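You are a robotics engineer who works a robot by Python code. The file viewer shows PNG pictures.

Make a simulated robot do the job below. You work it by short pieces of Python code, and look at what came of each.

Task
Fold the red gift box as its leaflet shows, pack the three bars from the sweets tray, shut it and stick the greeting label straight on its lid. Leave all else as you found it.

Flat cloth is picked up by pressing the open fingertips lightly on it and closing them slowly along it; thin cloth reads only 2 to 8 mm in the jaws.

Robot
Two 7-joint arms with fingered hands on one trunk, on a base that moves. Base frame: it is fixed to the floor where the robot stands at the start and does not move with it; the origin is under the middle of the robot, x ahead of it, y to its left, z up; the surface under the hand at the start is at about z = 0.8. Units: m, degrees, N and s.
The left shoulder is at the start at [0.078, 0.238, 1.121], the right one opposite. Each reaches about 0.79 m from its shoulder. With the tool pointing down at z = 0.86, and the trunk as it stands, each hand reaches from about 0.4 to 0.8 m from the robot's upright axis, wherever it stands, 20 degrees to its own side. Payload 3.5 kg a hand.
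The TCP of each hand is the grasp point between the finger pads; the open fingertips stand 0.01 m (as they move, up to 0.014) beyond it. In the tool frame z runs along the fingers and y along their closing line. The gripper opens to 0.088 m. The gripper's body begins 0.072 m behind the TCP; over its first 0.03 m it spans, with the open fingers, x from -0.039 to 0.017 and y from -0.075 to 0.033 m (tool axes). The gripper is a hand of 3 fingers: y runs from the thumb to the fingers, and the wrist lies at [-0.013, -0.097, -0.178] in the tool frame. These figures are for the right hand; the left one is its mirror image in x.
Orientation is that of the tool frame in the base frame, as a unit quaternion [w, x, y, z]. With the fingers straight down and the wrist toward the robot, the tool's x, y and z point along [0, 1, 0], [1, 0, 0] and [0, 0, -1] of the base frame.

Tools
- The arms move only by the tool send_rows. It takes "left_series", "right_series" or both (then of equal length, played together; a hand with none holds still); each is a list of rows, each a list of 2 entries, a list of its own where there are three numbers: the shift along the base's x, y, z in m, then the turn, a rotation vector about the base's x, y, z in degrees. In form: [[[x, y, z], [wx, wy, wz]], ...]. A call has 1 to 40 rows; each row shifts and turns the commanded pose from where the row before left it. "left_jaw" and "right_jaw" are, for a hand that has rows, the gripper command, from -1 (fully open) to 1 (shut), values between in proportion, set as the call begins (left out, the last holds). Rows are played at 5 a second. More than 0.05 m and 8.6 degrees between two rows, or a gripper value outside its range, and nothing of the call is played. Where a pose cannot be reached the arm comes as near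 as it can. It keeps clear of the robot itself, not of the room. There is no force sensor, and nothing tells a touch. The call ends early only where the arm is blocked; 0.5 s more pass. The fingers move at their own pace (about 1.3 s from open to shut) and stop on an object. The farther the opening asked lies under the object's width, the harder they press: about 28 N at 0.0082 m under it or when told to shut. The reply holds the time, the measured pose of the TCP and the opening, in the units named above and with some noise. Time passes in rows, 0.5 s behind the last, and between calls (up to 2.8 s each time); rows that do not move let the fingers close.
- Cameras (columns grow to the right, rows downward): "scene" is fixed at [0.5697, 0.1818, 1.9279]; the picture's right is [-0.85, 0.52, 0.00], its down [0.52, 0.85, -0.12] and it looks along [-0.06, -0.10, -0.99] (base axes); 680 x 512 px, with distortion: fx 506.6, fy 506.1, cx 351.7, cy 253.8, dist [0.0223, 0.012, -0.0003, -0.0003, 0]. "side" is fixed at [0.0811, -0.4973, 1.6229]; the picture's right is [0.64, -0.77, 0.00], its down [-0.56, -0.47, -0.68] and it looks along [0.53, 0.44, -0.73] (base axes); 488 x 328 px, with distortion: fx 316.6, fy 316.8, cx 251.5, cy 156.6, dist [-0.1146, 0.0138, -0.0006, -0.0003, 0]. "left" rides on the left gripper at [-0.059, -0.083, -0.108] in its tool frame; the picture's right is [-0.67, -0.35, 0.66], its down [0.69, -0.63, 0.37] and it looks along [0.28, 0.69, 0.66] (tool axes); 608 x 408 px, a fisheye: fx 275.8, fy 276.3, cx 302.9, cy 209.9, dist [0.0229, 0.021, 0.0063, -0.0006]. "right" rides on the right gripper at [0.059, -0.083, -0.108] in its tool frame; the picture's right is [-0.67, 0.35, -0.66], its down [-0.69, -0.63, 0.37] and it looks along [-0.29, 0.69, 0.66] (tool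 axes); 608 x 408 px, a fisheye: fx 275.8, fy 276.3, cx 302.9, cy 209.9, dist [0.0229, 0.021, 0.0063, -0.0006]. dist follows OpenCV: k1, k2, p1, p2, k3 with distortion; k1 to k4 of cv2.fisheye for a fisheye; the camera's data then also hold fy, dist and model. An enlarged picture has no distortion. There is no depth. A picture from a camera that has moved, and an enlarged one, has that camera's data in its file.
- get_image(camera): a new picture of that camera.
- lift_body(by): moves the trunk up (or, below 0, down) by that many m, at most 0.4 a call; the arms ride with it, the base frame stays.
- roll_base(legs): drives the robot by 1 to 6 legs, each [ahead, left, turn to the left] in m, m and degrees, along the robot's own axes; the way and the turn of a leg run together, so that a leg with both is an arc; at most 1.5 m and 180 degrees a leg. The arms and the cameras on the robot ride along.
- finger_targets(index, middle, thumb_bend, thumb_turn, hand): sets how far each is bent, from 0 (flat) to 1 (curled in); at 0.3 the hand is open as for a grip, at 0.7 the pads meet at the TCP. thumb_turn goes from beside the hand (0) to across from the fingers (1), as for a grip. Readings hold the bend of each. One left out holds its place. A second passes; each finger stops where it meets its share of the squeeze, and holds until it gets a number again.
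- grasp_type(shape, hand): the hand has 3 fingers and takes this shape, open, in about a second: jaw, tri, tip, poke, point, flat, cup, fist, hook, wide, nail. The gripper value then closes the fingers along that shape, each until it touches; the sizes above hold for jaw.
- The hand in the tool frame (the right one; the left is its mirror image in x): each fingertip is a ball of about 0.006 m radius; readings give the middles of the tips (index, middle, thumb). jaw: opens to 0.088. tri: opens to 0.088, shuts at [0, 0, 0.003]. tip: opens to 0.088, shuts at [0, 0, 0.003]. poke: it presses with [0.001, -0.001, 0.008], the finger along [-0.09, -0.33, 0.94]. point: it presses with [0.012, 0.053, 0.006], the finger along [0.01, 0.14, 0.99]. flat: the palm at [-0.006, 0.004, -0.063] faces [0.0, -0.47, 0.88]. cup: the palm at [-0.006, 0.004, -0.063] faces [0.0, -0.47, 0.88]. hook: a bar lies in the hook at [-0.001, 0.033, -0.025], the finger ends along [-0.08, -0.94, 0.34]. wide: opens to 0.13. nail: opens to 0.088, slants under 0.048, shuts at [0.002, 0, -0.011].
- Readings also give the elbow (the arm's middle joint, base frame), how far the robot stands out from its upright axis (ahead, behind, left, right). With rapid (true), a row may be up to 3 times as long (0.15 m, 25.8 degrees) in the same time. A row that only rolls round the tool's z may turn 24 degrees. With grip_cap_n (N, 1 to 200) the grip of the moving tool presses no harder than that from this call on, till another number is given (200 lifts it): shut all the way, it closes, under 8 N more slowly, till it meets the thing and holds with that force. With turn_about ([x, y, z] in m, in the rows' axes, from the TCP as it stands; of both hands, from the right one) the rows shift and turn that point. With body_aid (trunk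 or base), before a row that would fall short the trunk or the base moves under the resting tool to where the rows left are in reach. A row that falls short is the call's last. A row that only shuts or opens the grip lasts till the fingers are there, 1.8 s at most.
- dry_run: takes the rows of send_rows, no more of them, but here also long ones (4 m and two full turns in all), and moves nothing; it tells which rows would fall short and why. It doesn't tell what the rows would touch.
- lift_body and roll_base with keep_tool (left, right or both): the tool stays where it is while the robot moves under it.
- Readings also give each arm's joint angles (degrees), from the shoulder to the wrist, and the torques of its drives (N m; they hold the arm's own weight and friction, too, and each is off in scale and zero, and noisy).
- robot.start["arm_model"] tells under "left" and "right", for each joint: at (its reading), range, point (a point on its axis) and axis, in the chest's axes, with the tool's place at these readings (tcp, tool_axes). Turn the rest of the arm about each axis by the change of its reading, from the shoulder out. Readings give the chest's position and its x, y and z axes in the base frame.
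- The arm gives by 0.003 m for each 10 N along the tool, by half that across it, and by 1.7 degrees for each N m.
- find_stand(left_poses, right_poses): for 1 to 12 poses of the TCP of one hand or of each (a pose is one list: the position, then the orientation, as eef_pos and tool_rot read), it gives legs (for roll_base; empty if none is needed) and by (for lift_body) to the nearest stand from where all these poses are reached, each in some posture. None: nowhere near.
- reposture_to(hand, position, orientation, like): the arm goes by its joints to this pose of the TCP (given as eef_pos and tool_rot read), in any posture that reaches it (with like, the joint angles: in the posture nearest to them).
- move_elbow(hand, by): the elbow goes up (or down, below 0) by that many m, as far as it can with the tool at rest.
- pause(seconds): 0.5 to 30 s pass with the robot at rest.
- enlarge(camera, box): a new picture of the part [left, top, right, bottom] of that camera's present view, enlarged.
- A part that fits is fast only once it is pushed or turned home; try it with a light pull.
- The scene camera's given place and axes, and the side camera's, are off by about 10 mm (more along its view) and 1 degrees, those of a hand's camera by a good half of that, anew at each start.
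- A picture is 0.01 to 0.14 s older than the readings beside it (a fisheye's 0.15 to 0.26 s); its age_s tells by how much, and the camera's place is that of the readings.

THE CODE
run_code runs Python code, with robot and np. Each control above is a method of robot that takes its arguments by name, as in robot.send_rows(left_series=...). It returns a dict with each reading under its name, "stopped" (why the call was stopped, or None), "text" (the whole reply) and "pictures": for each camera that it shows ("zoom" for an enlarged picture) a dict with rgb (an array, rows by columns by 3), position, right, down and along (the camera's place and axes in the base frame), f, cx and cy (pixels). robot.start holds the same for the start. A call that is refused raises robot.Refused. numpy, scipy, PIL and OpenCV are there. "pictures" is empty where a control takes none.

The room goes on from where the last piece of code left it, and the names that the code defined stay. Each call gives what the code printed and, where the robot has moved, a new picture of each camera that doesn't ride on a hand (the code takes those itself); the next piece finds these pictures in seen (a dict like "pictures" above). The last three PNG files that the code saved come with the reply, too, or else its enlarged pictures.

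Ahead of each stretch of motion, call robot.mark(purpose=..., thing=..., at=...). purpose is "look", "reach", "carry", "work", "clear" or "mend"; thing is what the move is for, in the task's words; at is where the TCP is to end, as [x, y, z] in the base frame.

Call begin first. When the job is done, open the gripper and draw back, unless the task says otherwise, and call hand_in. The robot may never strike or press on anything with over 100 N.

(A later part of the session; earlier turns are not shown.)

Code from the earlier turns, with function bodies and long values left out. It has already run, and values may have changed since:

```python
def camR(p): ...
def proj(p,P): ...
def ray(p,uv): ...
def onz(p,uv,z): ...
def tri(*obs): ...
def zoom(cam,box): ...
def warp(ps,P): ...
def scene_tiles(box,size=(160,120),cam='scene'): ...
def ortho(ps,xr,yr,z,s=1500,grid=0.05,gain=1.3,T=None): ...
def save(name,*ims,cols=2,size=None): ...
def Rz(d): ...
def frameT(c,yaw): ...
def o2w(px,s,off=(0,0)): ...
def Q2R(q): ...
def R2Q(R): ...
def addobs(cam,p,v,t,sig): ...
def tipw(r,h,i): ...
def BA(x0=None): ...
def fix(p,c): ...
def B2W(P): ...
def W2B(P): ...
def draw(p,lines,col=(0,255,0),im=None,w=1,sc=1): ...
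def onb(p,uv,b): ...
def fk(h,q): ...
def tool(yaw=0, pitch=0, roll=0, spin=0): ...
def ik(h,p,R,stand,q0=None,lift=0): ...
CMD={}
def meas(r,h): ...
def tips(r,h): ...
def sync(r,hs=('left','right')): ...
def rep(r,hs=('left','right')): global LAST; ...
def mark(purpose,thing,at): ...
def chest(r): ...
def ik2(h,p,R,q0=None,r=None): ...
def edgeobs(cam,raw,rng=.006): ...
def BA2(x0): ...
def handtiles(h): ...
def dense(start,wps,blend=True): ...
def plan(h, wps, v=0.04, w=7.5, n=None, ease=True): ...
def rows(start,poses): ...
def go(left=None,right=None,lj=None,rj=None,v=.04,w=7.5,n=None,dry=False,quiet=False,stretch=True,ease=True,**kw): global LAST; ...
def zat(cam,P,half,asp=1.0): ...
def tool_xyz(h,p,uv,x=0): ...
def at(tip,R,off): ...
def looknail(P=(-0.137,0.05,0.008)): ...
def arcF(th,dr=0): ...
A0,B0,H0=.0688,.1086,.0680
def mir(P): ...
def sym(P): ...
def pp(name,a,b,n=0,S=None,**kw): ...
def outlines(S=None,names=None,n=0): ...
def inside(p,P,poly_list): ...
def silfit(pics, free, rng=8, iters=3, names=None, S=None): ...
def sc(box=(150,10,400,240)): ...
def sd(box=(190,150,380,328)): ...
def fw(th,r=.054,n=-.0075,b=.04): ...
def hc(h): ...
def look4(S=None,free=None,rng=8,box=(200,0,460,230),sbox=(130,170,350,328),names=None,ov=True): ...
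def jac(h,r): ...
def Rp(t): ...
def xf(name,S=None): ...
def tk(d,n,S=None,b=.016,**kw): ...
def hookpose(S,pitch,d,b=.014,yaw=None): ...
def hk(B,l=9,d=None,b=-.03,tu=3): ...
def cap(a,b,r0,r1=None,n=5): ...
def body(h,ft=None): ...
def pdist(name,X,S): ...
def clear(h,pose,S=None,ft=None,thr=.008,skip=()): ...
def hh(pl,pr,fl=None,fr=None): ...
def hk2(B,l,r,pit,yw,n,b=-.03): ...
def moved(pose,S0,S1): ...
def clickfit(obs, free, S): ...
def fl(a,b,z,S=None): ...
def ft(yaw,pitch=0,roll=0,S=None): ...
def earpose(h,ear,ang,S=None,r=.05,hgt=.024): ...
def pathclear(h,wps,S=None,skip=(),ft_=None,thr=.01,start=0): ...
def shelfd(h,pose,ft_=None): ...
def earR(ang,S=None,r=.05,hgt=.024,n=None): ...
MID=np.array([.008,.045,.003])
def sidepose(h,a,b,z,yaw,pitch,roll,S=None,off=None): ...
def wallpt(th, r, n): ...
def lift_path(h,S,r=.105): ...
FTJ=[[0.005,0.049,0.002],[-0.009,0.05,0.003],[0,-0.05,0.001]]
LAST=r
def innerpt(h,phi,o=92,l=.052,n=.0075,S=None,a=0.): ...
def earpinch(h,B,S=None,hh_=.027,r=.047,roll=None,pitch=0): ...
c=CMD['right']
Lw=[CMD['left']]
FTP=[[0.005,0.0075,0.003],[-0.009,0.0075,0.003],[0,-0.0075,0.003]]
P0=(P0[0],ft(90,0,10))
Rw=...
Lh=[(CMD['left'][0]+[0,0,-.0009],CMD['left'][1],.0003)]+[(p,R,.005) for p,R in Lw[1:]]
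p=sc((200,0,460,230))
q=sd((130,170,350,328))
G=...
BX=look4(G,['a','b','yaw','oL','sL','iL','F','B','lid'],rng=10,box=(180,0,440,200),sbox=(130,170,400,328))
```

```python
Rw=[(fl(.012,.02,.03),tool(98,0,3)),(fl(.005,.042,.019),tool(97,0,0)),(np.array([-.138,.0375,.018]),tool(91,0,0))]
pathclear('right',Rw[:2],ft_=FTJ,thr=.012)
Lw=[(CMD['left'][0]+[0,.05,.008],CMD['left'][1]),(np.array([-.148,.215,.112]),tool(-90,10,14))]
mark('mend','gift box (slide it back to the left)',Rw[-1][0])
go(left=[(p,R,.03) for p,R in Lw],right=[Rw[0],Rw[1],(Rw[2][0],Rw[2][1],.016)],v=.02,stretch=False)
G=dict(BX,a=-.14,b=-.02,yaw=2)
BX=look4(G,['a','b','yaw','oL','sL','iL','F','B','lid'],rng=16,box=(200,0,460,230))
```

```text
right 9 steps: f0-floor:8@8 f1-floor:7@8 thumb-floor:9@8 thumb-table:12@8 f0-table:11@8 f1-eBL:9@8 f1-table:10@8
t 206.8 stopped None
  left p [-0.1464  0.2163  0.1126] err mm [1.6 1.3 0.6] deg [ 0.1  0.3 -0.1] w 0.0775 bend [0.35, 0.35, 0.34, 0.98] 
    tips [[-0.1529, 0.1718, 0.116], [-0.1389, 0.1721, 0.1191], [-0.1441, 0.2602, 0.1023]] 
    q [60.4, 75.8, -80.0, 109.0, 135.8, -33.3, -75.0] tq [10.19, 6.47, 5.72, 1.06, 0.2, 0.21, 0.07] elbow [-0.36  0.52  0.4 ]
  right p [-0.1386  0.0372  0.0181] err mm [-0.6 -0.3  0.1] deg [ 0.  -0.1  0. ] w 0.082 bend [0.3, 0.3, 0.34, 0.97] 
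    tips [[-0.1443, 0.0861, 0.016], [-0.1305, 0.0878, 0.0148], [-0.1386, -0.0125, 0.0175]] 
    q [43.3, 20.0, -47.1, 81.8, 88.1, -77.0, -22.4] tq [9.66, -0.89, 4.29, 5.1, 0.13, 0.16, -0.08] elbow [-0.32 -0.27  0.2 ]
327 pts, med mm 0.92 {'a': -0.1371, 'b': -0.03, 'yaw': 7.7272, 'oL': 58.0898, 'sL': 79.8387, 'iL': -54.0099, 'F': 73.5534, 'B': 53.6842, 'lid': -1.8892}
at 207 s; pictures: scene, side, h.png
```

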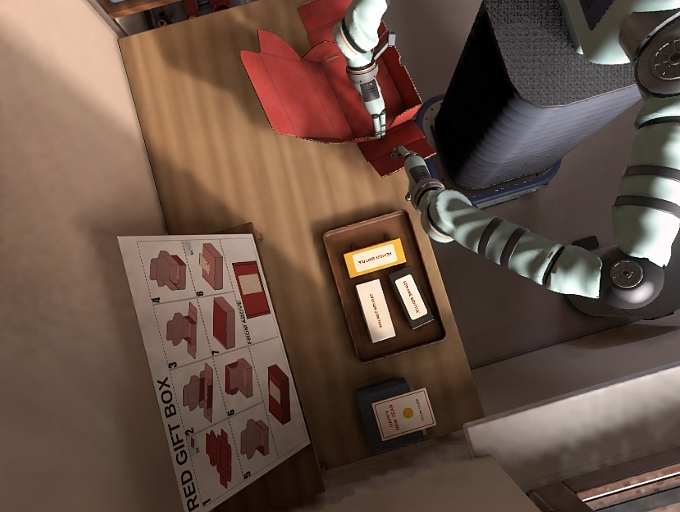

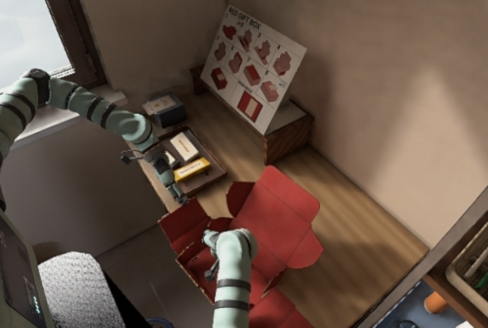

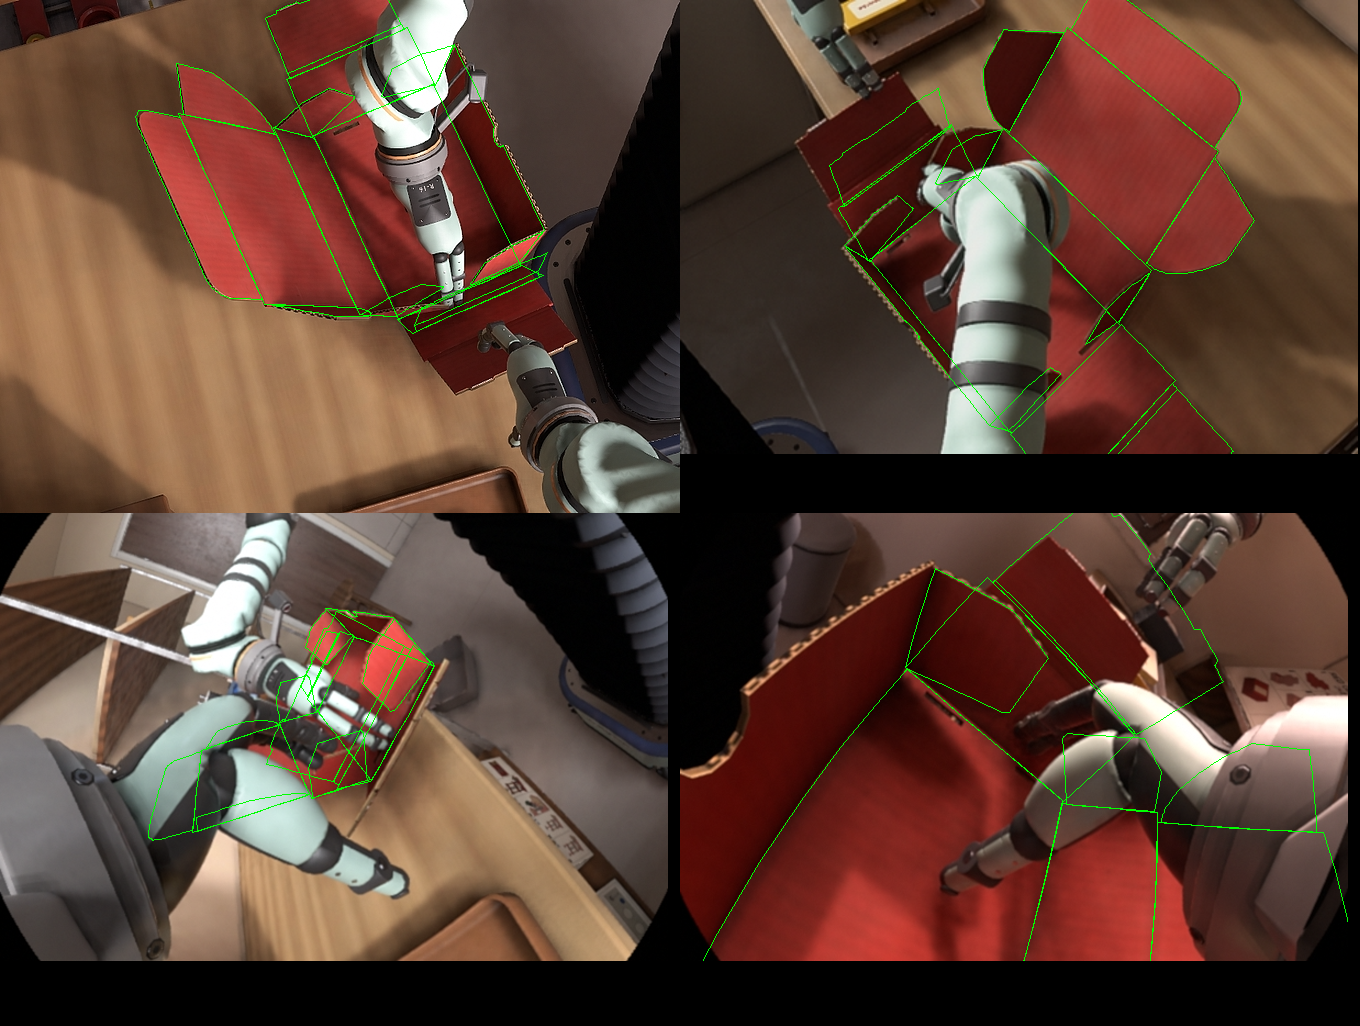

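```python
p=sc((200,0,460,230)); q=sd((130,170,350,328))
G=dict(BX,oL=40,sL=8,iL=8)
G=clickfit([(p,'iL',.063,.25,(456,394)),(p,'iL',-.063,.25,(577,343)),(q,'iL',.063,.25,((899-680)/1.39,72/1.39)),(q,'iL',-.063,.25,((795-680)/1.39,145/1.39)),(p,'oL',.07,.1772,(420,358)),(q,'oL',-.07,.1772,((826-680)/1.39,198/1.39))],['oL','sL'],G)
G['sL']=G['iL']=(G['sL']+G['iL'])/2
BX=look4(G,['a','b','yaw','oL','sL','F','B','lid','eFL'],rng=8,box=(200,0,460,230))
```

```text
{'oL': 34.0672, 'sL': -4.4958} 4.3
389 pts, med mm 0.62 {'a': -0.1378, 'b': -0.0304, 'yaw': 7.9459, 'oL': 35.2024, 'sL': 2.2565, 'F': 74.2969, 'B': 52.9469, 'lid': -1.173, 'eFL': 87.1308}
at 207 s; pictures: h.png
```

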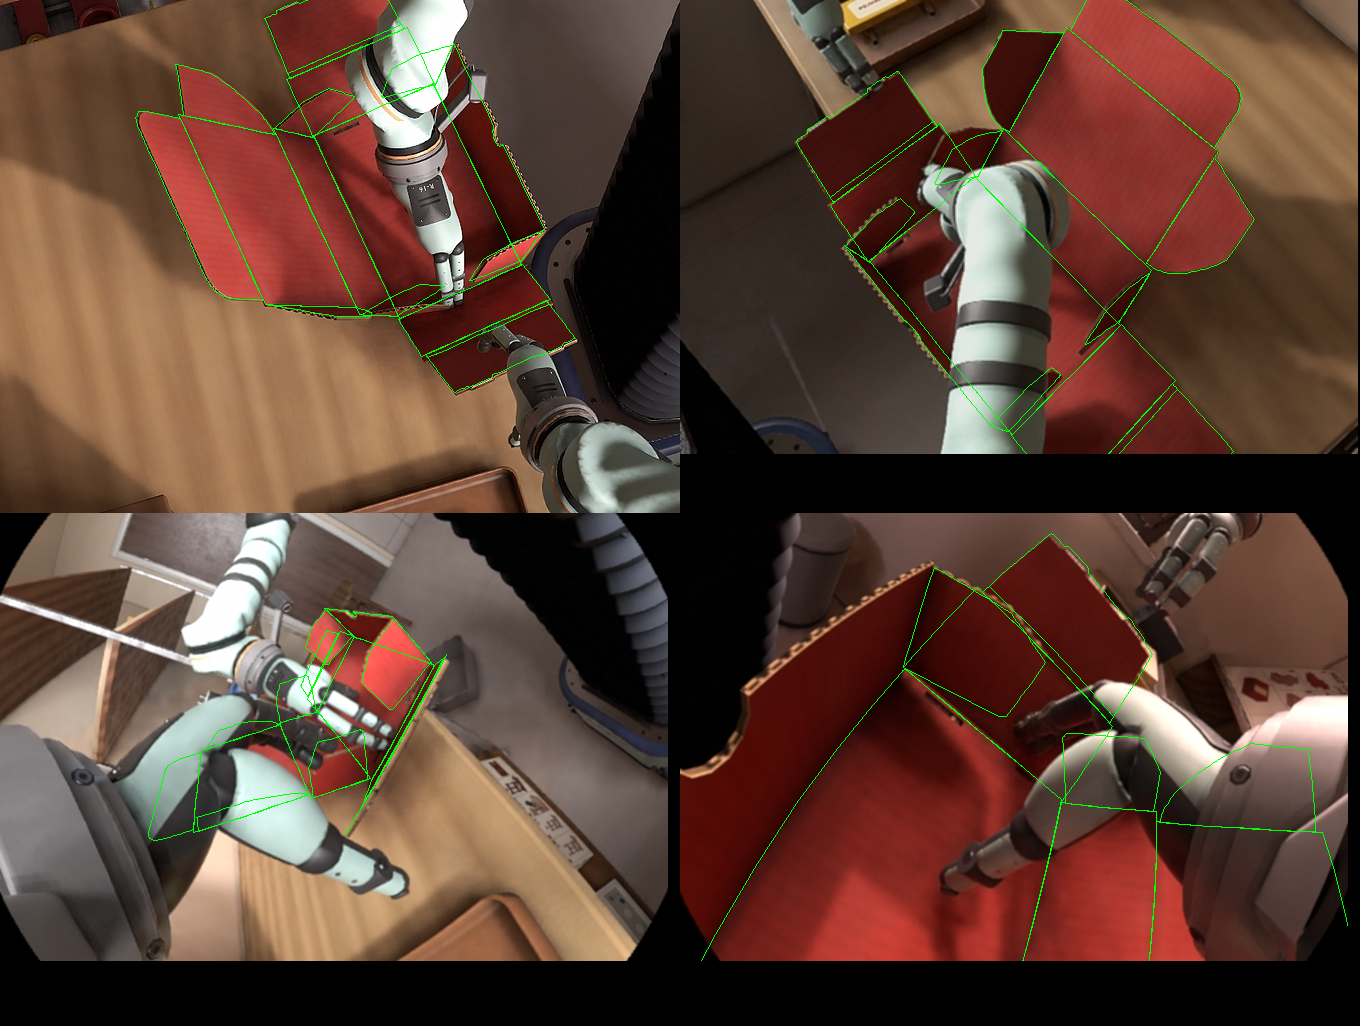

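```python
BX.update(oL=38,sL=2,iL=2,eBL=80)
P0,S=earpinch('right',BX['B']); P0=(P0[0],ft(90,0,10))
Rw=[(fl(.004,.02,.024),ft(88,0,0)),(fl(.003,-.02,.038),ft(90,0,2)),(fl(.004,-.065,.056),ft(90,0,5)),(fl(.013,-.1066,.06),ft(90,0,8)),P0]
pathclear('right',Rw,ft_=FTJ,skip=('floor',),thr=.012,start=3)
LS=sidepose('left',-.108,.215,.04,90,2,34)
Lw=[(sidepose('left',-.06,.21,.125,90,6,20)),(sidepose('left',-.105,.215,.10,90,3,28)),LS]
pathclear('left',Lw,thr=.02)
mark('reach','back-right corner flap (to pull the back wall upright)',P0[0])
go(left=Lw,right=Rw,v=.024)
BX=look4(BX,['a','b','yaw','oL','sL','F','B','lid','eBR','eBL'],rng=10,box=(200,0,460,230))
```

```text
right 28 steps: thumb-eFR:11@15 thumb-eBR:11@16
left 26 steps: f0-iL:20@5 f1-iL:20@13
t 210.0 stopped None
  left p [-0.2889  0.2104  0.0364] err mm [-0.9 -0.9 -0.3] deg [ 0.   0.6 -0.4] w 0.0775 bend [0.35, 0.35, 0.34, 0.98] 
    tips [[-0.2868, 0.1655, 0.0322], [-0.2748, 0.1675, 0.04], [-0.2927, 0.2552, 0.0326]] 
    q [3.3, 70.4, -51.3, 136.5, 18.2, -33.1, -3.2] tq [3.24, 7.66, 3.36, 3.74, -0.04, 0.28, 0.04] elbow [-0.52  0.54  0.29]
  right p [-0.0775 -0.1305  0.0524] err mm [-1.7 -0.4  1. ] deg [-0.4 -0.3  0. ] w 0.082 bend [0.3, 0.3, 0.34, 0.97] 
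    tips [[-0.0894, -0.0827, 0.0508], [-0.0763, -0.0794, 0.0472], [-0.0716, -0.1798, 0.0524]] 
    q [51.9, 32.4, -40.7, 60.5, 122.6, -101.1, -40.3] tq [11.43, 3.67, 4.58, 4.04, 0.25, 0.13, -0.12] elbow [-0.29 -0.32  0.26]
459 pts, med mm 0.77 {'a': -0.1383, 'b': -0.0306, 'yaw': 8.0058, 'oL': 33.182, 'sL': 16.1252, 'F': 73.8452, 'B': 53.7426, 'lid': -2.4799, 'eBR': 88.0845, 'eBL': 66.3939}
at 210 s; pictures: scene, side, h.png
```

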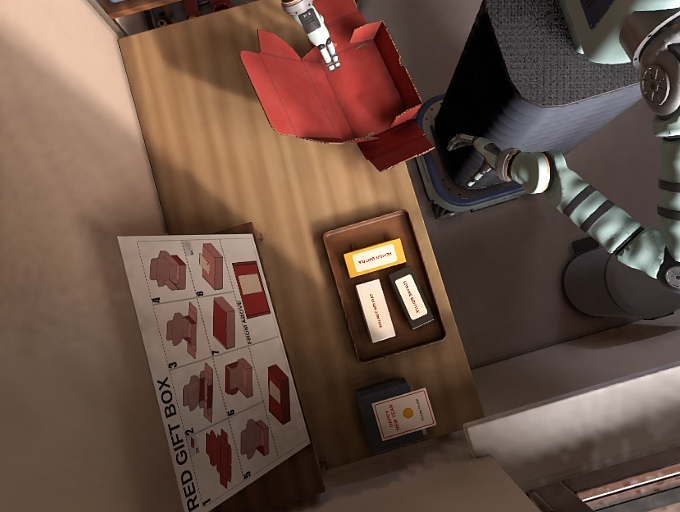

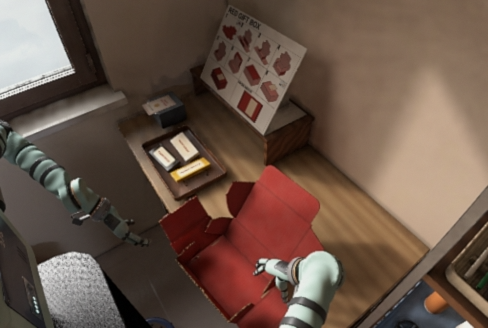

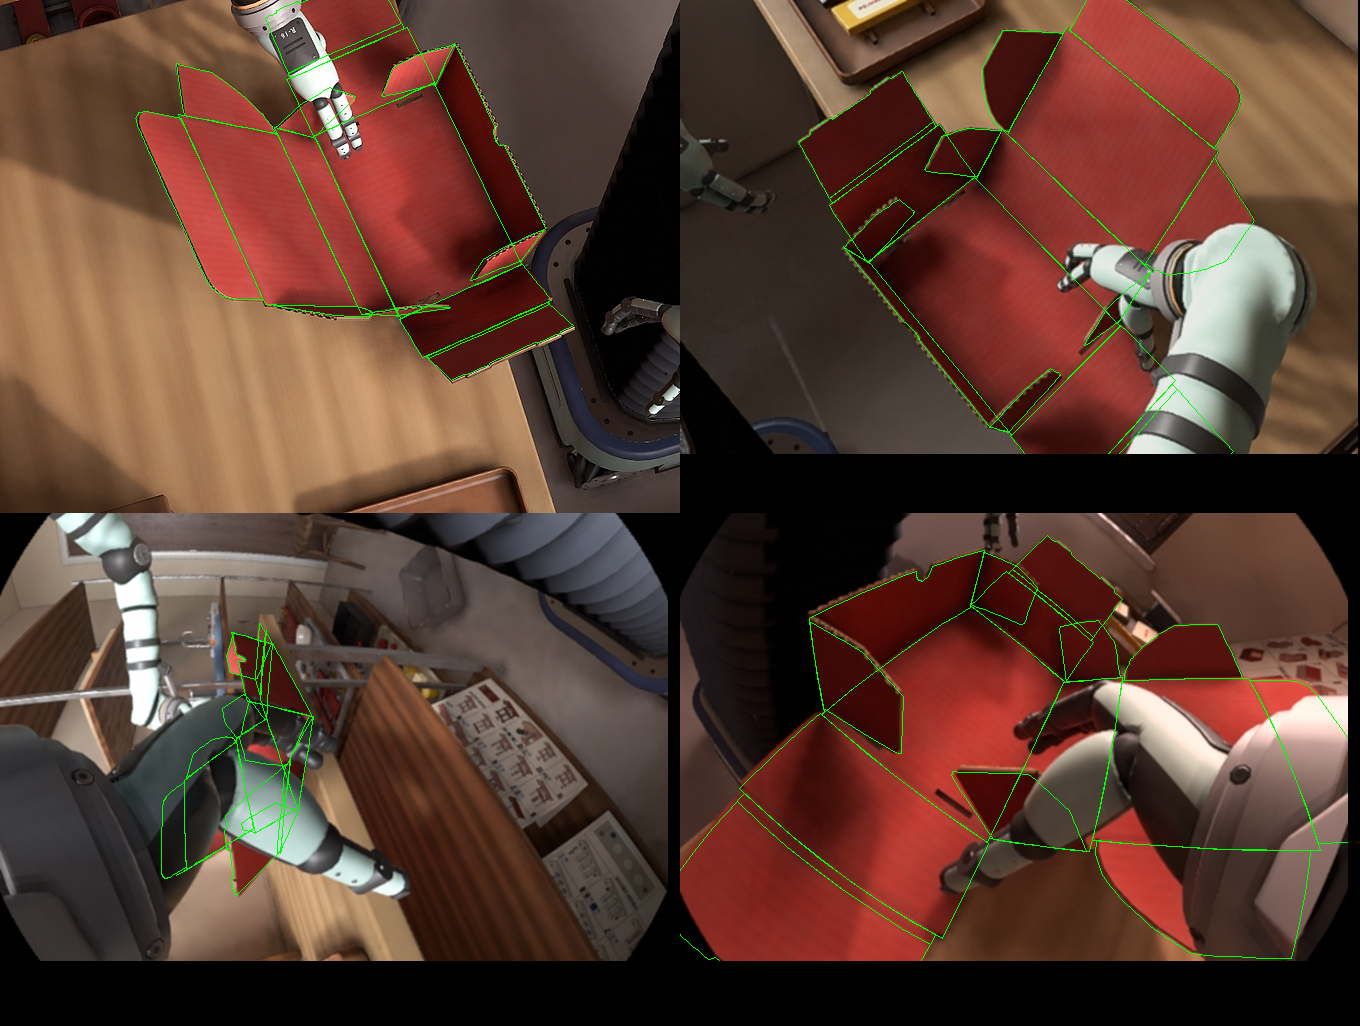

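```python
mark('work','back wall of the gift box',earpinch('right',92)[0][0])
go(right=[CMD['right']],rj=1,n=1)
W=[earpinch('right',B,roll=-np.interp(B,[53,92],[10,-20]))[0] for B in (58,66,74,82,88,92)]
go(right=W,v=.008,w=5)
BX=look4(dict(BX,B=90,lid=0),['a','b','yaw','B','lid','F'],rng=12,box=(200,0,460,230))
```

```text
t 213.9 stopped None
  right p [-0.0775 -0.1306  0.0522] err mm [-1.7 -0.5  0.8] deg [-0.4 -0.3  0. ] w 0.0246 bend [0.45, 0.71, 0.81, 1.0] 
    tips [[-0.0867, -0.1017, 0.0468], [-0.0695, -0.1267, 0.0467], [-0.0812, -0.131, 0.0543]] 
    q [51.9, 32.4, -40.7, 60.5, 122.6, -101.1, -40.4] tq [11.74, 3.01, 4.89, 4.02, 0.36, 0.16, -0.08] elbow [-0.29 -0.32  0.26]
t 216.1 stopped None
  right p [-0.1031 -0.1334  0.03  ] err mm [-0.4  0.4  3.2] deg [-0.4 -0.4 -0.4] w 0.0 bend [0.64, 0.71, 0.7, 1.0] 
    tips [[-0.1085, -0.121, 0.0248], [-0.0936, -0.1305, 0.0303], [-0.1021, -0.1372, 0.0283]] 
    q [28.2, 38.6, -31.2, 93.6, 92.9, -73.1, -55.5] tq [7.83, 3.9, 4.58, 4.72, 0.07, 0.19, -0.09] elbow [-0.39 -0.38  0.2 ]
111 pts, med mm 1.51 {'a': -0.1384, 'b': -0.0386, 'yaw': 4.0645, 'B': 99.2537, 'lid': -13.686, 'F': 81.7239}
at 216 s; pictures: scene, side, h.png
```

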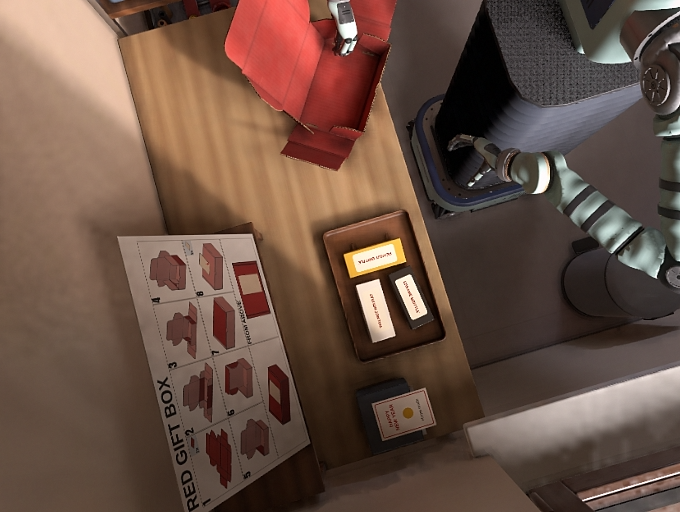

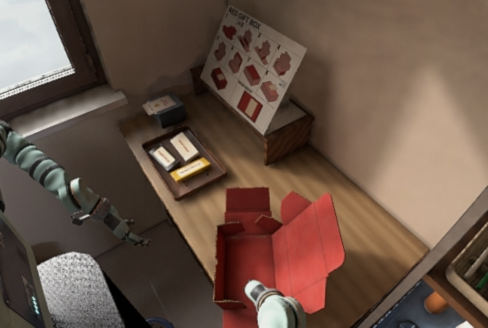

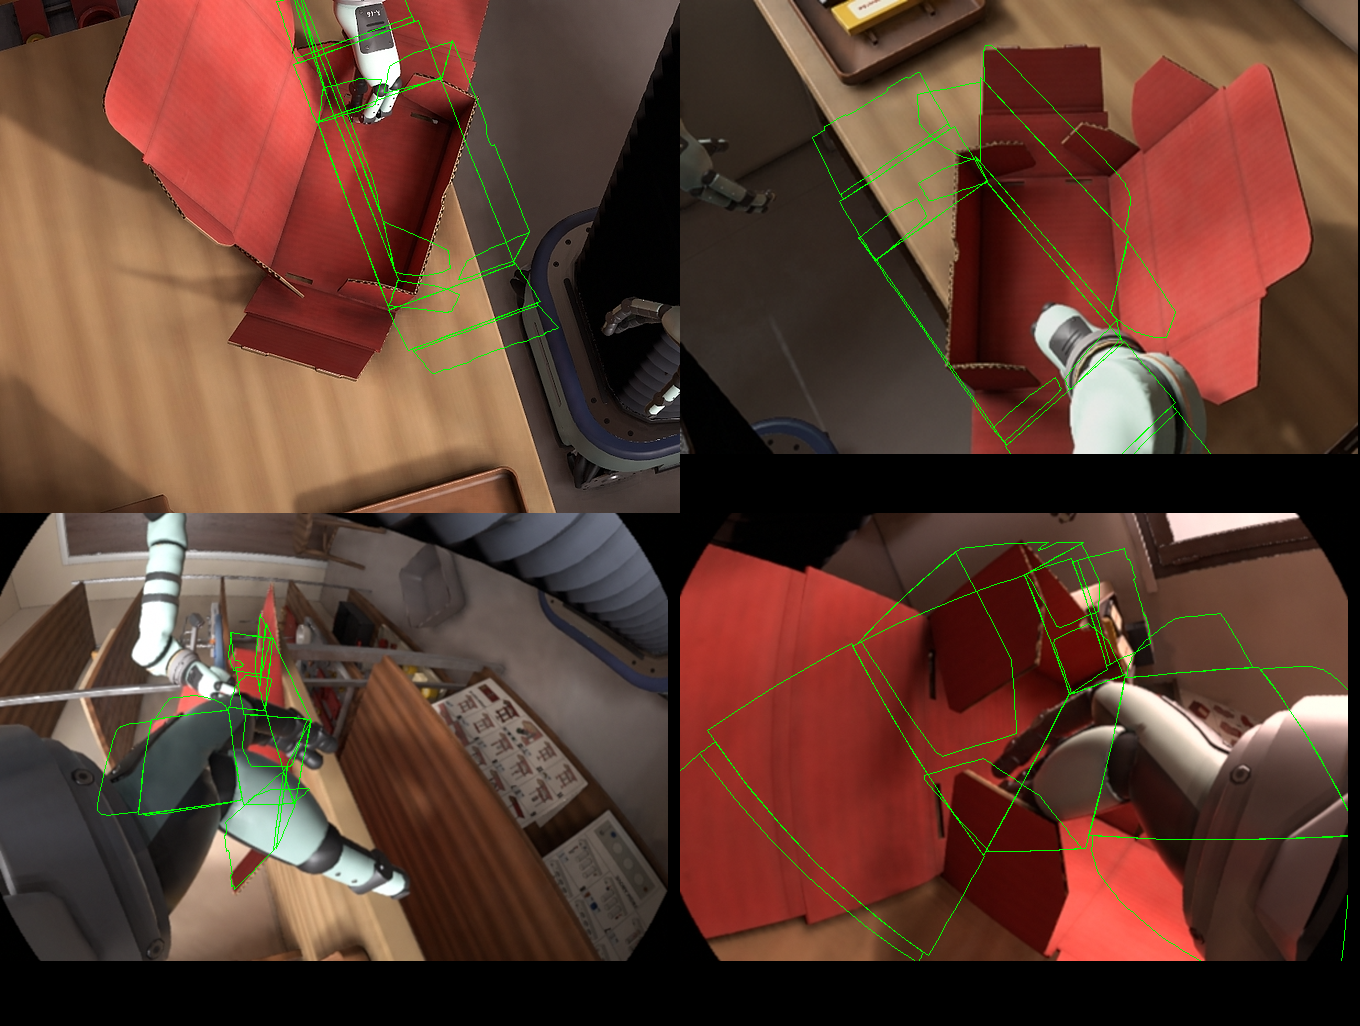

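```python
p=sc((200,0,460,230)); q=sd((130,170,350,328))
u=lambda x,y:((x-680)/1.39,y/1.39)
G=dict(BX,a=-.08,b=-.06,yaw=-33,B=48,lid=-1,F=74,oL=33,sL=9,iL=9,eBR=90)
G=clickfit([(p,'iL',.063,.25,(228,345)),(p,'iL',-.063,.25,(357,380)),(p,'F',-.1368,.1056,(415,294)),(p,'F',-.1368,-.1056,(475,97)),(p,'lid',.2718,.0976,(142,160)),(q,'iL',.063,.25,u(1100,47)),(q,'iL',-.063,.25,u(985,47)),(q,'F',-.1368,.1056,u(957,152)),(q,'F',-.1368,-.1056,u(947,365)),(q,'lid',.2718,.0976,u(1218,90)),(q,'lid',.2718,-.0976,u(1260,292))],['a','b','yaw','oL','B','F'],G)
BX=look4(G,['a','b','yaw','oL','sL','F','B','lid','eFL','eFR','eBR','eBL'],rng=8,box=(200,0,460,230))
rep(LAST,['right'])
```

```text
{'a': -0.0833, 'b': -0.048, 'yaw': -33.2578, 'oL': 33.7215, 'B': 63.2563, 'F': 73.2406} 4.3
312 pts, med mm 0.65 {'a': -0.0841, 'b': -0.0489, 'yaw': -33.5351, 'oL': 36.0544, 'sL': 6.3718, 'F': 74.7321, 'B': 62.256, 'lid': -1.4869, 'eFL': 85.4677, 'eFR': 86.5594, 'eBR': 78.1616, 'eBL': 69.5422}
t 216.1 stopped None
  right p [-0.1031 -0.1334  0.03  ] err mm [-0.4  0.4  3.2] deg [-0.4 -0.4 -0.4] w 0.0 bend [0.64, 0.71, 0.7, 1.0] 
    tips [[-0.1085, -0.121, 0.0248], [-0.0936, -0.1305, 0.0303], [-0.1021, -0.1372, 0.0283]] 
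    q [28.2, 38.6, -31.2, 93.6, 92.9, -73.1, -55.5] tq [7.83, 3.9, 4.58, 4.72, 0.07, 0.19, -0.09] elbow [-0.39 -0.38  0.2 ]
at 216 s; pictures: h.png
```

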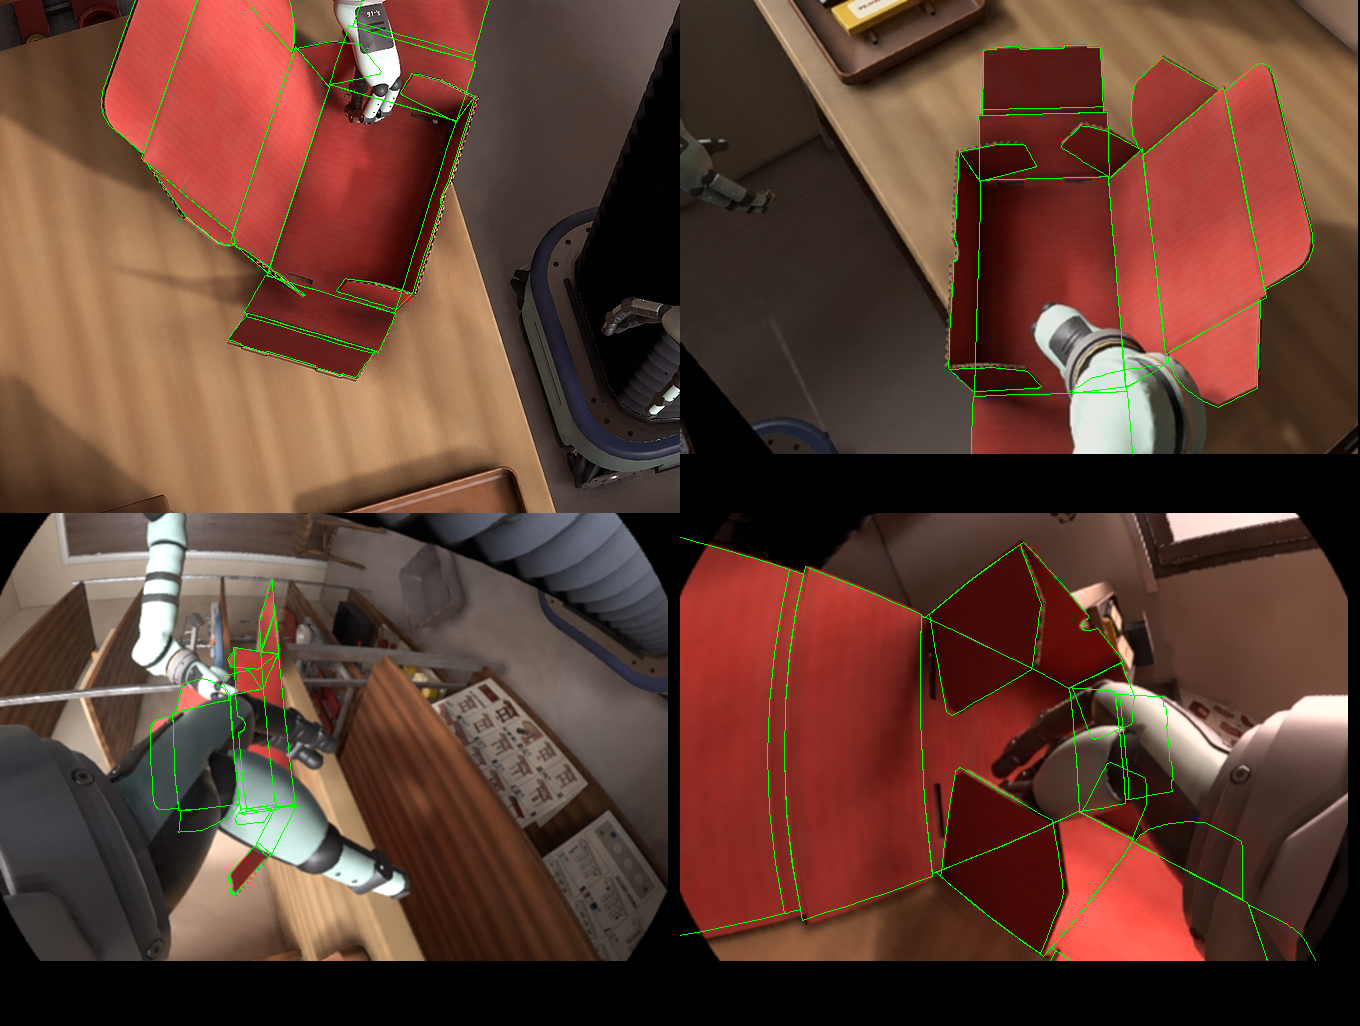

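```python
for S in (BX,dict(BX,a=-.135,b=-.04,yaw=-10)):
    q=None; print(S['yaw'])
    for nm,x in [('under',(-.055,.21,.045,90,2,30)),('65',(-.04,.16,.105,90,10,22)),('top',(0,.118,.125,90,10,14)),('55',(0,.06,.11,90,5,14)),('110',(0,.055,.06,90,0,14)),('pinch',(0,.095,.02,90,-8,14))]:
        ps=sidepose('left',*x,S=S); k=ik2('left',*ps,q0=q); q=k[0]; print('  ',nm,ps[0].round(3),k)
    for B in (62,78,93):
        e=pp('tuck',.3336,.05,S=dict(S,B=B,lid=0)); R=ft(0,0,S=S); ps=at(e+R@[0,.008,.022],R,MID); print('  tuck',B,ps[0].round(3),ik2('left',*ps))
```

```text
-33.53509905268783
   under [0.005 0.198 0.042] (array([  52.,   23.,  -13.,   39.,  110., -103., -104.]), 0.0, array([-0.28,  0.33,  0.25]), array([-0.  ,  0.33,  0.2 ]))
   65 [-0.009  0.147  0.097] (array([  59.,   20.,  -16.,   38.,  121., -115.,  -85.]), 0.0, array([-0.26,  0.31,  0.28]), array([0.02, 0.28, 0.25]))
   top [0.    0.09  0.118] (array([  78.,   14.,  -57.,   11.,  153., -108.,  -91.]), 2.0, array([-0.23,  0.23,  0.35]), array([0.05, 0.21, 0.28]))
   55 [-0.032  0.043  0.107] (array([ 71.,  24., -62.,  48., 139., -86., -79.]), 0.0, array([-0.24,  0.29,  0.32]), array([0.01, 0.15, 0.27]))
   110 [-0.036  0.039  0.061] (array([ 69.,  21., -65.,  47., 132., -79., -81.]), 0.0, array([-0.25,  0.28,  0.31]), array([-0.01,  0.14,  0.24]))
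   pinch [-0.016  0.073  0.027] (array([ 68.,  20., -68.,  41., 126., -75., -85.]), 0.0, array([-0.25,  0.28,  0.3 ]), array([-0.  ,  0.15,  0.21]))
  tuck 62 [ 0.069 -0.1    0.217] (array([ 98.,  -5., -80.,  11., 110., -56.,  17.]), 3.0, array([-0.26,  0.11,  0.41]), array([-0.01, -0.03,  0.39]))
  tuck 78 [ 0.011 -0.062  0.242] (array([ 76.,  10., -40.,  65.,  68., -90.,  48.]), 0.0, array([-0.24,  0.22,  0.34]), array([-0.06,  0.  ,  0.42]))
  tuck 93 [-0.047 -0.023  0.247] (array([ 74.,  25., -51.,  90.,  78., -93.,  65.]), 0.0, array([-0.23,  0.29,  0.35]), array([-0.12,  0.04,  0.42]))
-10
   under [-0.152  0.222  0.042] (array([ 20.,  57., -37., 106.,  99., -51., -73.]), 0.0, array([-0.44,  0.5 ,  0.25]), array([-0.21,  0.34,  0.2 ]))
   65 [-0.144  0.17   0.097] (array([ 32.,  55., -40., 105., 112., -60., -63.]), 0.0, array([-0.39,  0.48,  0.27]), array([-0.17,  0.3 ,  0.25]))
   top [-0.113  0.122  0.118] (array([ 46.,  48., -46.,  96., 116., -67., -51.]), 0.0, array([-0.33,  0.44,  0.28]), array([-0.12,  0.25,  0.27]))
   55 [-0.124  0.065  0.107] (array([ 50.,  41., -52.,  98., 101., -65., -37.]), 0.0, array([-0.31,  0.41,  0.27]), array([-0.13,  0.18,  0.27]))
   110 [-0.126  0.06   0.061] (array([ 48.,  37., -56.,  95.,  93., -64., -35.]), 0.0, array([-0.31,  0.39,  0.25]), array([-0.14,  0.16,  0.24]))
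   pinch [-0.121  0.099  0.027] (array([ 47.,  39., -58.,  93.,  87., -65., -33.]), 0.0, array([-0.32,  0.4 ,  0.25]), array([-0.14,  0.17,  0.21]))
  tuck 62 [ 0.025 -0.026  0.217] (array([  67.,    1.,  -27.,   66.,   46., -103.,   66.]), 0.0, array([-0.26,  0.19,  0.29]), array([-0.07,  0.  ,  0.39]))
  tuck 78 [-0.043 -0.014  0.242] (array([  53.,  -20.,   -5.,   89.,   26., -124.,   55.]), 0.0, array([-0.33,  0.12,  0.24]), array([-0.14,  0.02,  0.42]))
  tuck 93 [-0.111 -0.002  0.247] (array([  81.,   31.,  -64.,  108.,   83., -111.,  114.]), 0.0, array([-0.23,  0.31,  0.39]), array([-0.2 ,  0.03,  0.42]))
at 216 s; pictures: none, as the robot has not moved
```

```python
def pushsim(S,c,stroke,cf=(.03,0.),rho=.10,n=60):
    # sticking point contact at floor-rel c, finger displaced by stroke (B frame)
    x=np.array([S['a'],S['b']]); th=np.radians(S['yaw']); d=np.array(stroke,float)/n
    for i in range(n):
        Rm=np.array([[np.cos(th),-np.sin(th)],[np.sin(th),np.cos(th)]]); r=Rm@(np.array(c)-cf); rp=np.array([-r[1],r[0]])
        v=np.linalg.solve(np.eye(2)+np.outer(rp,rp)/rho**2,d); w=rp@v/rho**2
        g=x+Rm@np.array(cf)+v; th+=w; Rm=np.array([[np.cos(th),-np.sin(th)],[np.sin(th),np.cos(th)]]); x=g-Rm@np.array(cf)
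    return x.round(3),round(np.degrees(th),1)
for st in [(-.08,.01),(-.08,.025),(-.085,0),(-.07,0.),(-.075,-.01)]:
    print(st,[pushsim(BX,(-.07,.085),st,rho=r) for r in (.08,.10,.12)])
print(fl(-.065,.085,.015))
```

```text
(-0.08, 0.01) [(array([-0.125, -0.028]), np.float64(-12.4)), (array([-0.13, -0.03]), np.float64(-14.9)), (array([-0.134, -0.031]), np.float64(-17.2))]
(-0.08, 0.025) [(array([-0.129, -0.014]), np.float64(-14.3)), (array([-0.132, -0.016]), np.float64(-16.5)), (array([-0.136, -0.017]), np.float64(-18.6))]
(-0.085, 0) [(array([-0.126, -0.035]), np.float64(-9.9)), (array([-0.131, -0.038]), np.float64(-12.7)), (array([-0.135, -0.04 ]), np.float64(-15.3))]
(-0.07, 0.0) [(array([-0.117, -0.039]), np.float64(-13.6)), (array([-0.122, -0.041]), np.float64(-16.1)), (array([-0.126, -0.042]), np.float64(-18.3))]
(-0.075, -0.01) [(array([-0.118, -0.046]), np.float64(-11.0)), (array([-0.123, -0.049]), np.float64(-13.8)), (array([-0.127, -0.051]), np.float64(-16.4))]
[-0.0914  0.0578  0.015 ]
at 216 s; pictures: none, as the robot has not moved
```

```python
IDX=np.array([.005,.049,.002]); R1=tool(88,0,0)
k0=at(fl(-.048,.082,.017),R1,IDX); k1=at(fl(-.064,.084,.017),R1,IDX); k2=(k1[0]+[-.085,0,0],tool(94,0,0))
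Rw=[(fl(.015,-.03,.03),tool(94,0,-10)),(k0[0]+[.005,-.01,.003],R1),(k1[0],k1[1],.014),(k2[0],k2[1],.014)]
pathclear('right',Rw[:3],ft_=FTJ,skip=('floor',),thr=.012,start=4)
T=dict(BX,a=-.131,b=-.038,yaw=-12.5)
Lw=[(np.array([-.25,.2,.16]),tool(-70,4,20)),(np.array([-.13,.13,.28]),tool(-52,8,6)),(np.array([-.04,.06,.295]),tool(-45,8,0))]
pathclear('left',Lw,thr=.03); pathclear('left',Lw,S=T,thr=.03); print(hh(Lw[-1],k2),hh(Lw[-1],k0),hh(Lw[1],k0))
go(left=Lw,right=Rw,dry=True)
```

```text
right 20 steps: f1-eFL:3@19 f1-table:10@19 f0-F:-0@19 f0-table:11@19 f1-F:12@19
left 54 steps: clear
left 54 steps: clear
(np.float64(0.15), 'f0-wrist') (np.float64(0.113), 'f0-wrist') (np.float64(0.158), 'f0-wrist')
13 rows: left hand would fall short: row 3, 4 (row 3: joint 4 at its end (1 is at the shoulder); short by 0.009 m and 1.0 degrees; another posture of the arm reaches the last pose; with body_aid the robot looks for a place from which the rows are in reach)
left fingertips at the last pose, as now bent (base frame): [[0.435, -0.223, 1.099], [0.447, -0.216, 1.099], [0.395, -0.144, 1.087]]
right fingertips at the last pose, as now bent (base frame): [[0.273, -0.185, 0.817], [0.285, -0.199, 0.817], [0.275, -0.202, 0.818]]
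at 216 s; pictures: scene, side
```

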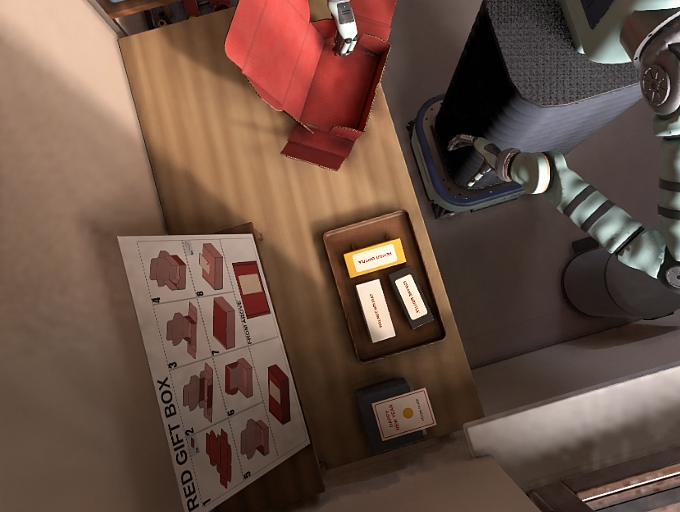

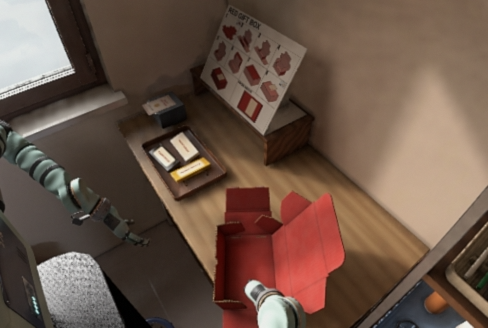

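```python
k0=at(fl(-.048,.078,.017),R1,IDX); k1=at(fl(-.064,.08,.017),R1,IDX); k2=(k1[0]+[-.087,0,0],tool(94,0,0))
Rw=[(fl(.015,-.03,.03),tool(94,0,-10)),(k0[0]+[.005,-.01,.003],R1),(k1[0],k1[1],.014),(k2[0],k2[1],.014)]
Lw=[(np.array([-.235,.22,.12]),tool(-80,3,14)),(np.array([-.13,.16,.24]),tool(-60,6,4)),(np.array([-.04,.06,.295]),tool(-45,8,0))]
pathclear('left',Lw,thr=.03); pathclear('left',Lw,S=T,thr=.03)
ok=go(left=Lw,right=Rw,dry=True,v=.03)
if ok:
    mark('mend','gift box (turn it back square)',k2[0])
    go(left=Lw,right=Rw,rj=-1,v=.03)
    BX=look4(T,['a','b','yaw','B','F','lid'],rng=18,box=(200,0,460,230))
```

```text
left 52 steps: clear
left 52 steps: clear
15 rows: every row is in reach
t 220.0 stopped None
  left p [-0.0408  0.0608  0.2962] err mm [-0.8  0.8  1.2] deg [-0.3  0.1 -0.4] w 0.0775 bend [0.35, 0.35, 0.34, 0.98] 
    tips [[-0.0132, 0.0253, 0.2997], [-0.0032, 0.0356, 0.2993], [-0.0721, 0.0921, 0.2871]] 
    q [82.1, 51.9, -63.1, 102.3, 89.9, -63.3, 43.9] tq [13.02, 5.0, 6.59, 0.06, -0.14, 0.27, 0.03] elbow [-0.26  0.41  0.43]
  right p [-0.1774  0.0035  0.019 ] err mm [-0.4 -0.5 -0. ] deg [-0.1 -0.4 -0.3] w 0.0861 bend [0.3, 0.3, 0.23, 0.97] 
    tips [[-0.1861, 0.0531, 0.016], [-0.1715, 0.0545, 0.0158], [-0.1741, -0.0474, 0.0181]] 
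    q [36.9, 26.3, -46.4, 93.8, 88.5, -79.8, -20.9] tq [8.5, -0.1, 4.29, 5.08, 0.08, 0.31, -0.17] elbow [-0.35 -0.31  0.19]
346 pts, med mm 0.89 {'a': -0.1376, 'b': -0.038, 'yaw': -12.4134, 'B': 61.1962, 'F': 73.3039, 'lid': -0.4484}
at 220 s; pictures: scene, side, h.png
```

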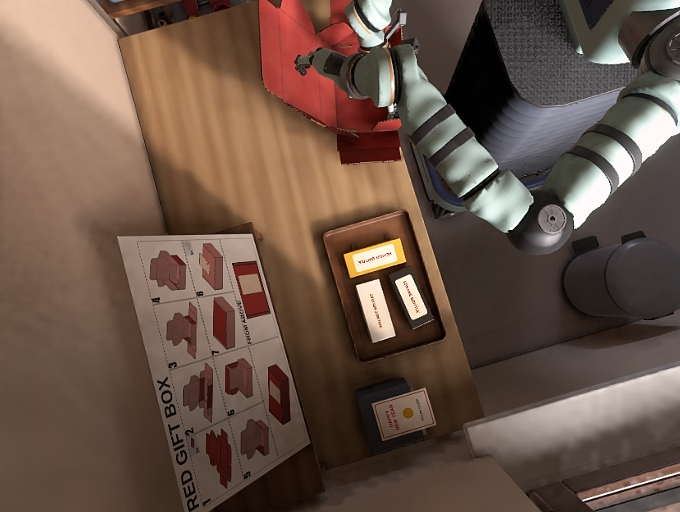

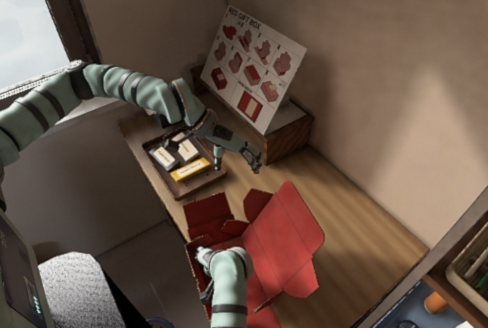

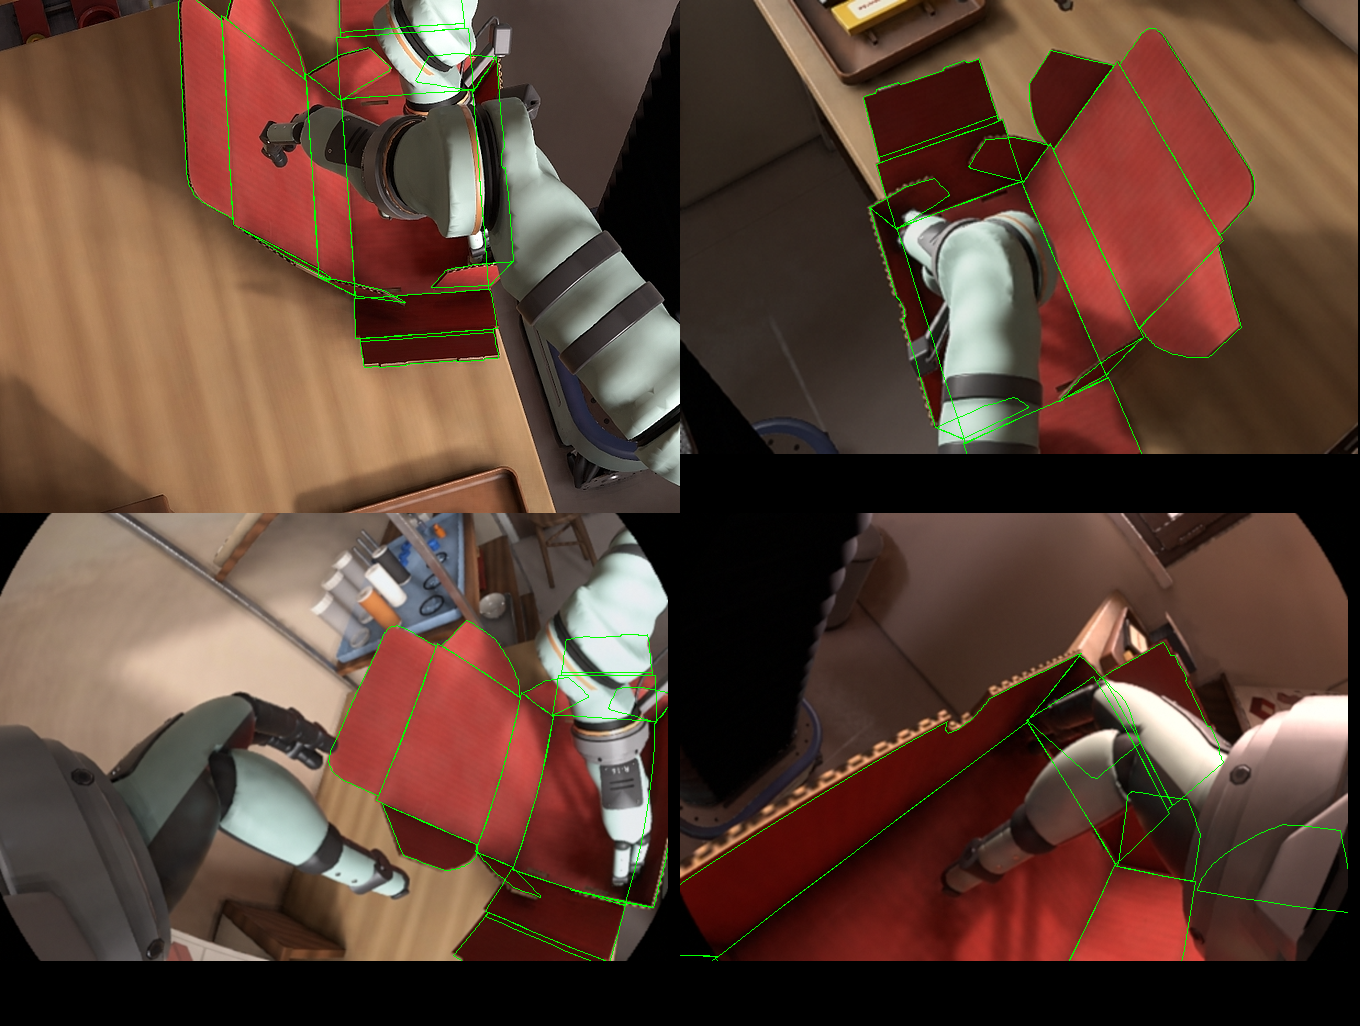

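```python
RP=(fl(0.002,-.03,.0045),ft(86,0,-7))
for B in (61,93): print(B,clear('right',(RP[0]+[0,0,.007],RP[1]),dict(BX,B=B),ft=FTJ,thr=.02,skip=('floor',)))
RH=tool(-42,8,0)
def tuckpose(B,back=.0085,down=.02,S=None):
    S=dict(S or BX,B=B,lid=0); e=pp('tuck',.3336,.05,S=S); n=Rz(S['yaw'])@np.array([1.,0,0])
    back+=max(0,np.cos(np.radians(B)))*0
    return at(e+n*back+[0,0,-down],RH,[-.005,.0445,.0022]),S
for B in (61,70,80,90,94):
    ps,S=tuckpose(B); print(B,ps[0].round(3),clear('left',ps,S,thr=.015),hh(ps,RP),ik2('left',*ps)[:2])
t0=tuckpose(61,back=.022)[0]
Lw=[(t0[0]+[-.01,0,.055],RH),(t0[0]+[0,0,.025],RH),t0]
pathclear('left',Lw,thr=.02)
go(left=Lw+[tuckpose(B)[0] for B in (61,70,80,90,94)],dry=True)
```

```text
61 thumb-eFR:19
93 thumb-eFR:19
61 [0.044 0.    0.209] f0-tuck:-1 f1-tuck:9 (np.float64(0.176), 'cam-wrist') (array([ 80.,  30., -67.,  70.,  82., -53.,  32.]), 0.0)
70 [0.007 0.008 0.227] f0-tuck:-1 f1-tuck:9 (np.float64(0.179), 'cam-wrist') (array([ 80.,  36., -67.,  84.,  79., -58.,  43.]), 0.0)
80 [-0.037  0.018  0.238] f0-tuck:-1 f1-tuck:9 (np.float64(0.171), 'thumb-palm') (array([ 79.,  42., -66.,  98.,  76., -63.,  53.]), 0.0)
90 [-0.082  0.028  0.242] f0-tuck:-1 f1-tuck:8 (np.float64(0.15), 'f0-wrist') (array([ 77.,  46., -66., 110.,  74., -67.,  62.]), 0.0)
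94 [-0.1    0.032  0.242] f0-tuck:-1 f1-tuck:6 (np.float64(0.142), 'f0-wrist') (array([ 76.,  48., -65., 115.,  73., -69.,  66.]), 0.0)
left 22 steps: f0-tuck:12@21 f1-tuck:20@21
10 rows: every row is in reach
at 220 s; pictures: scene, side
```

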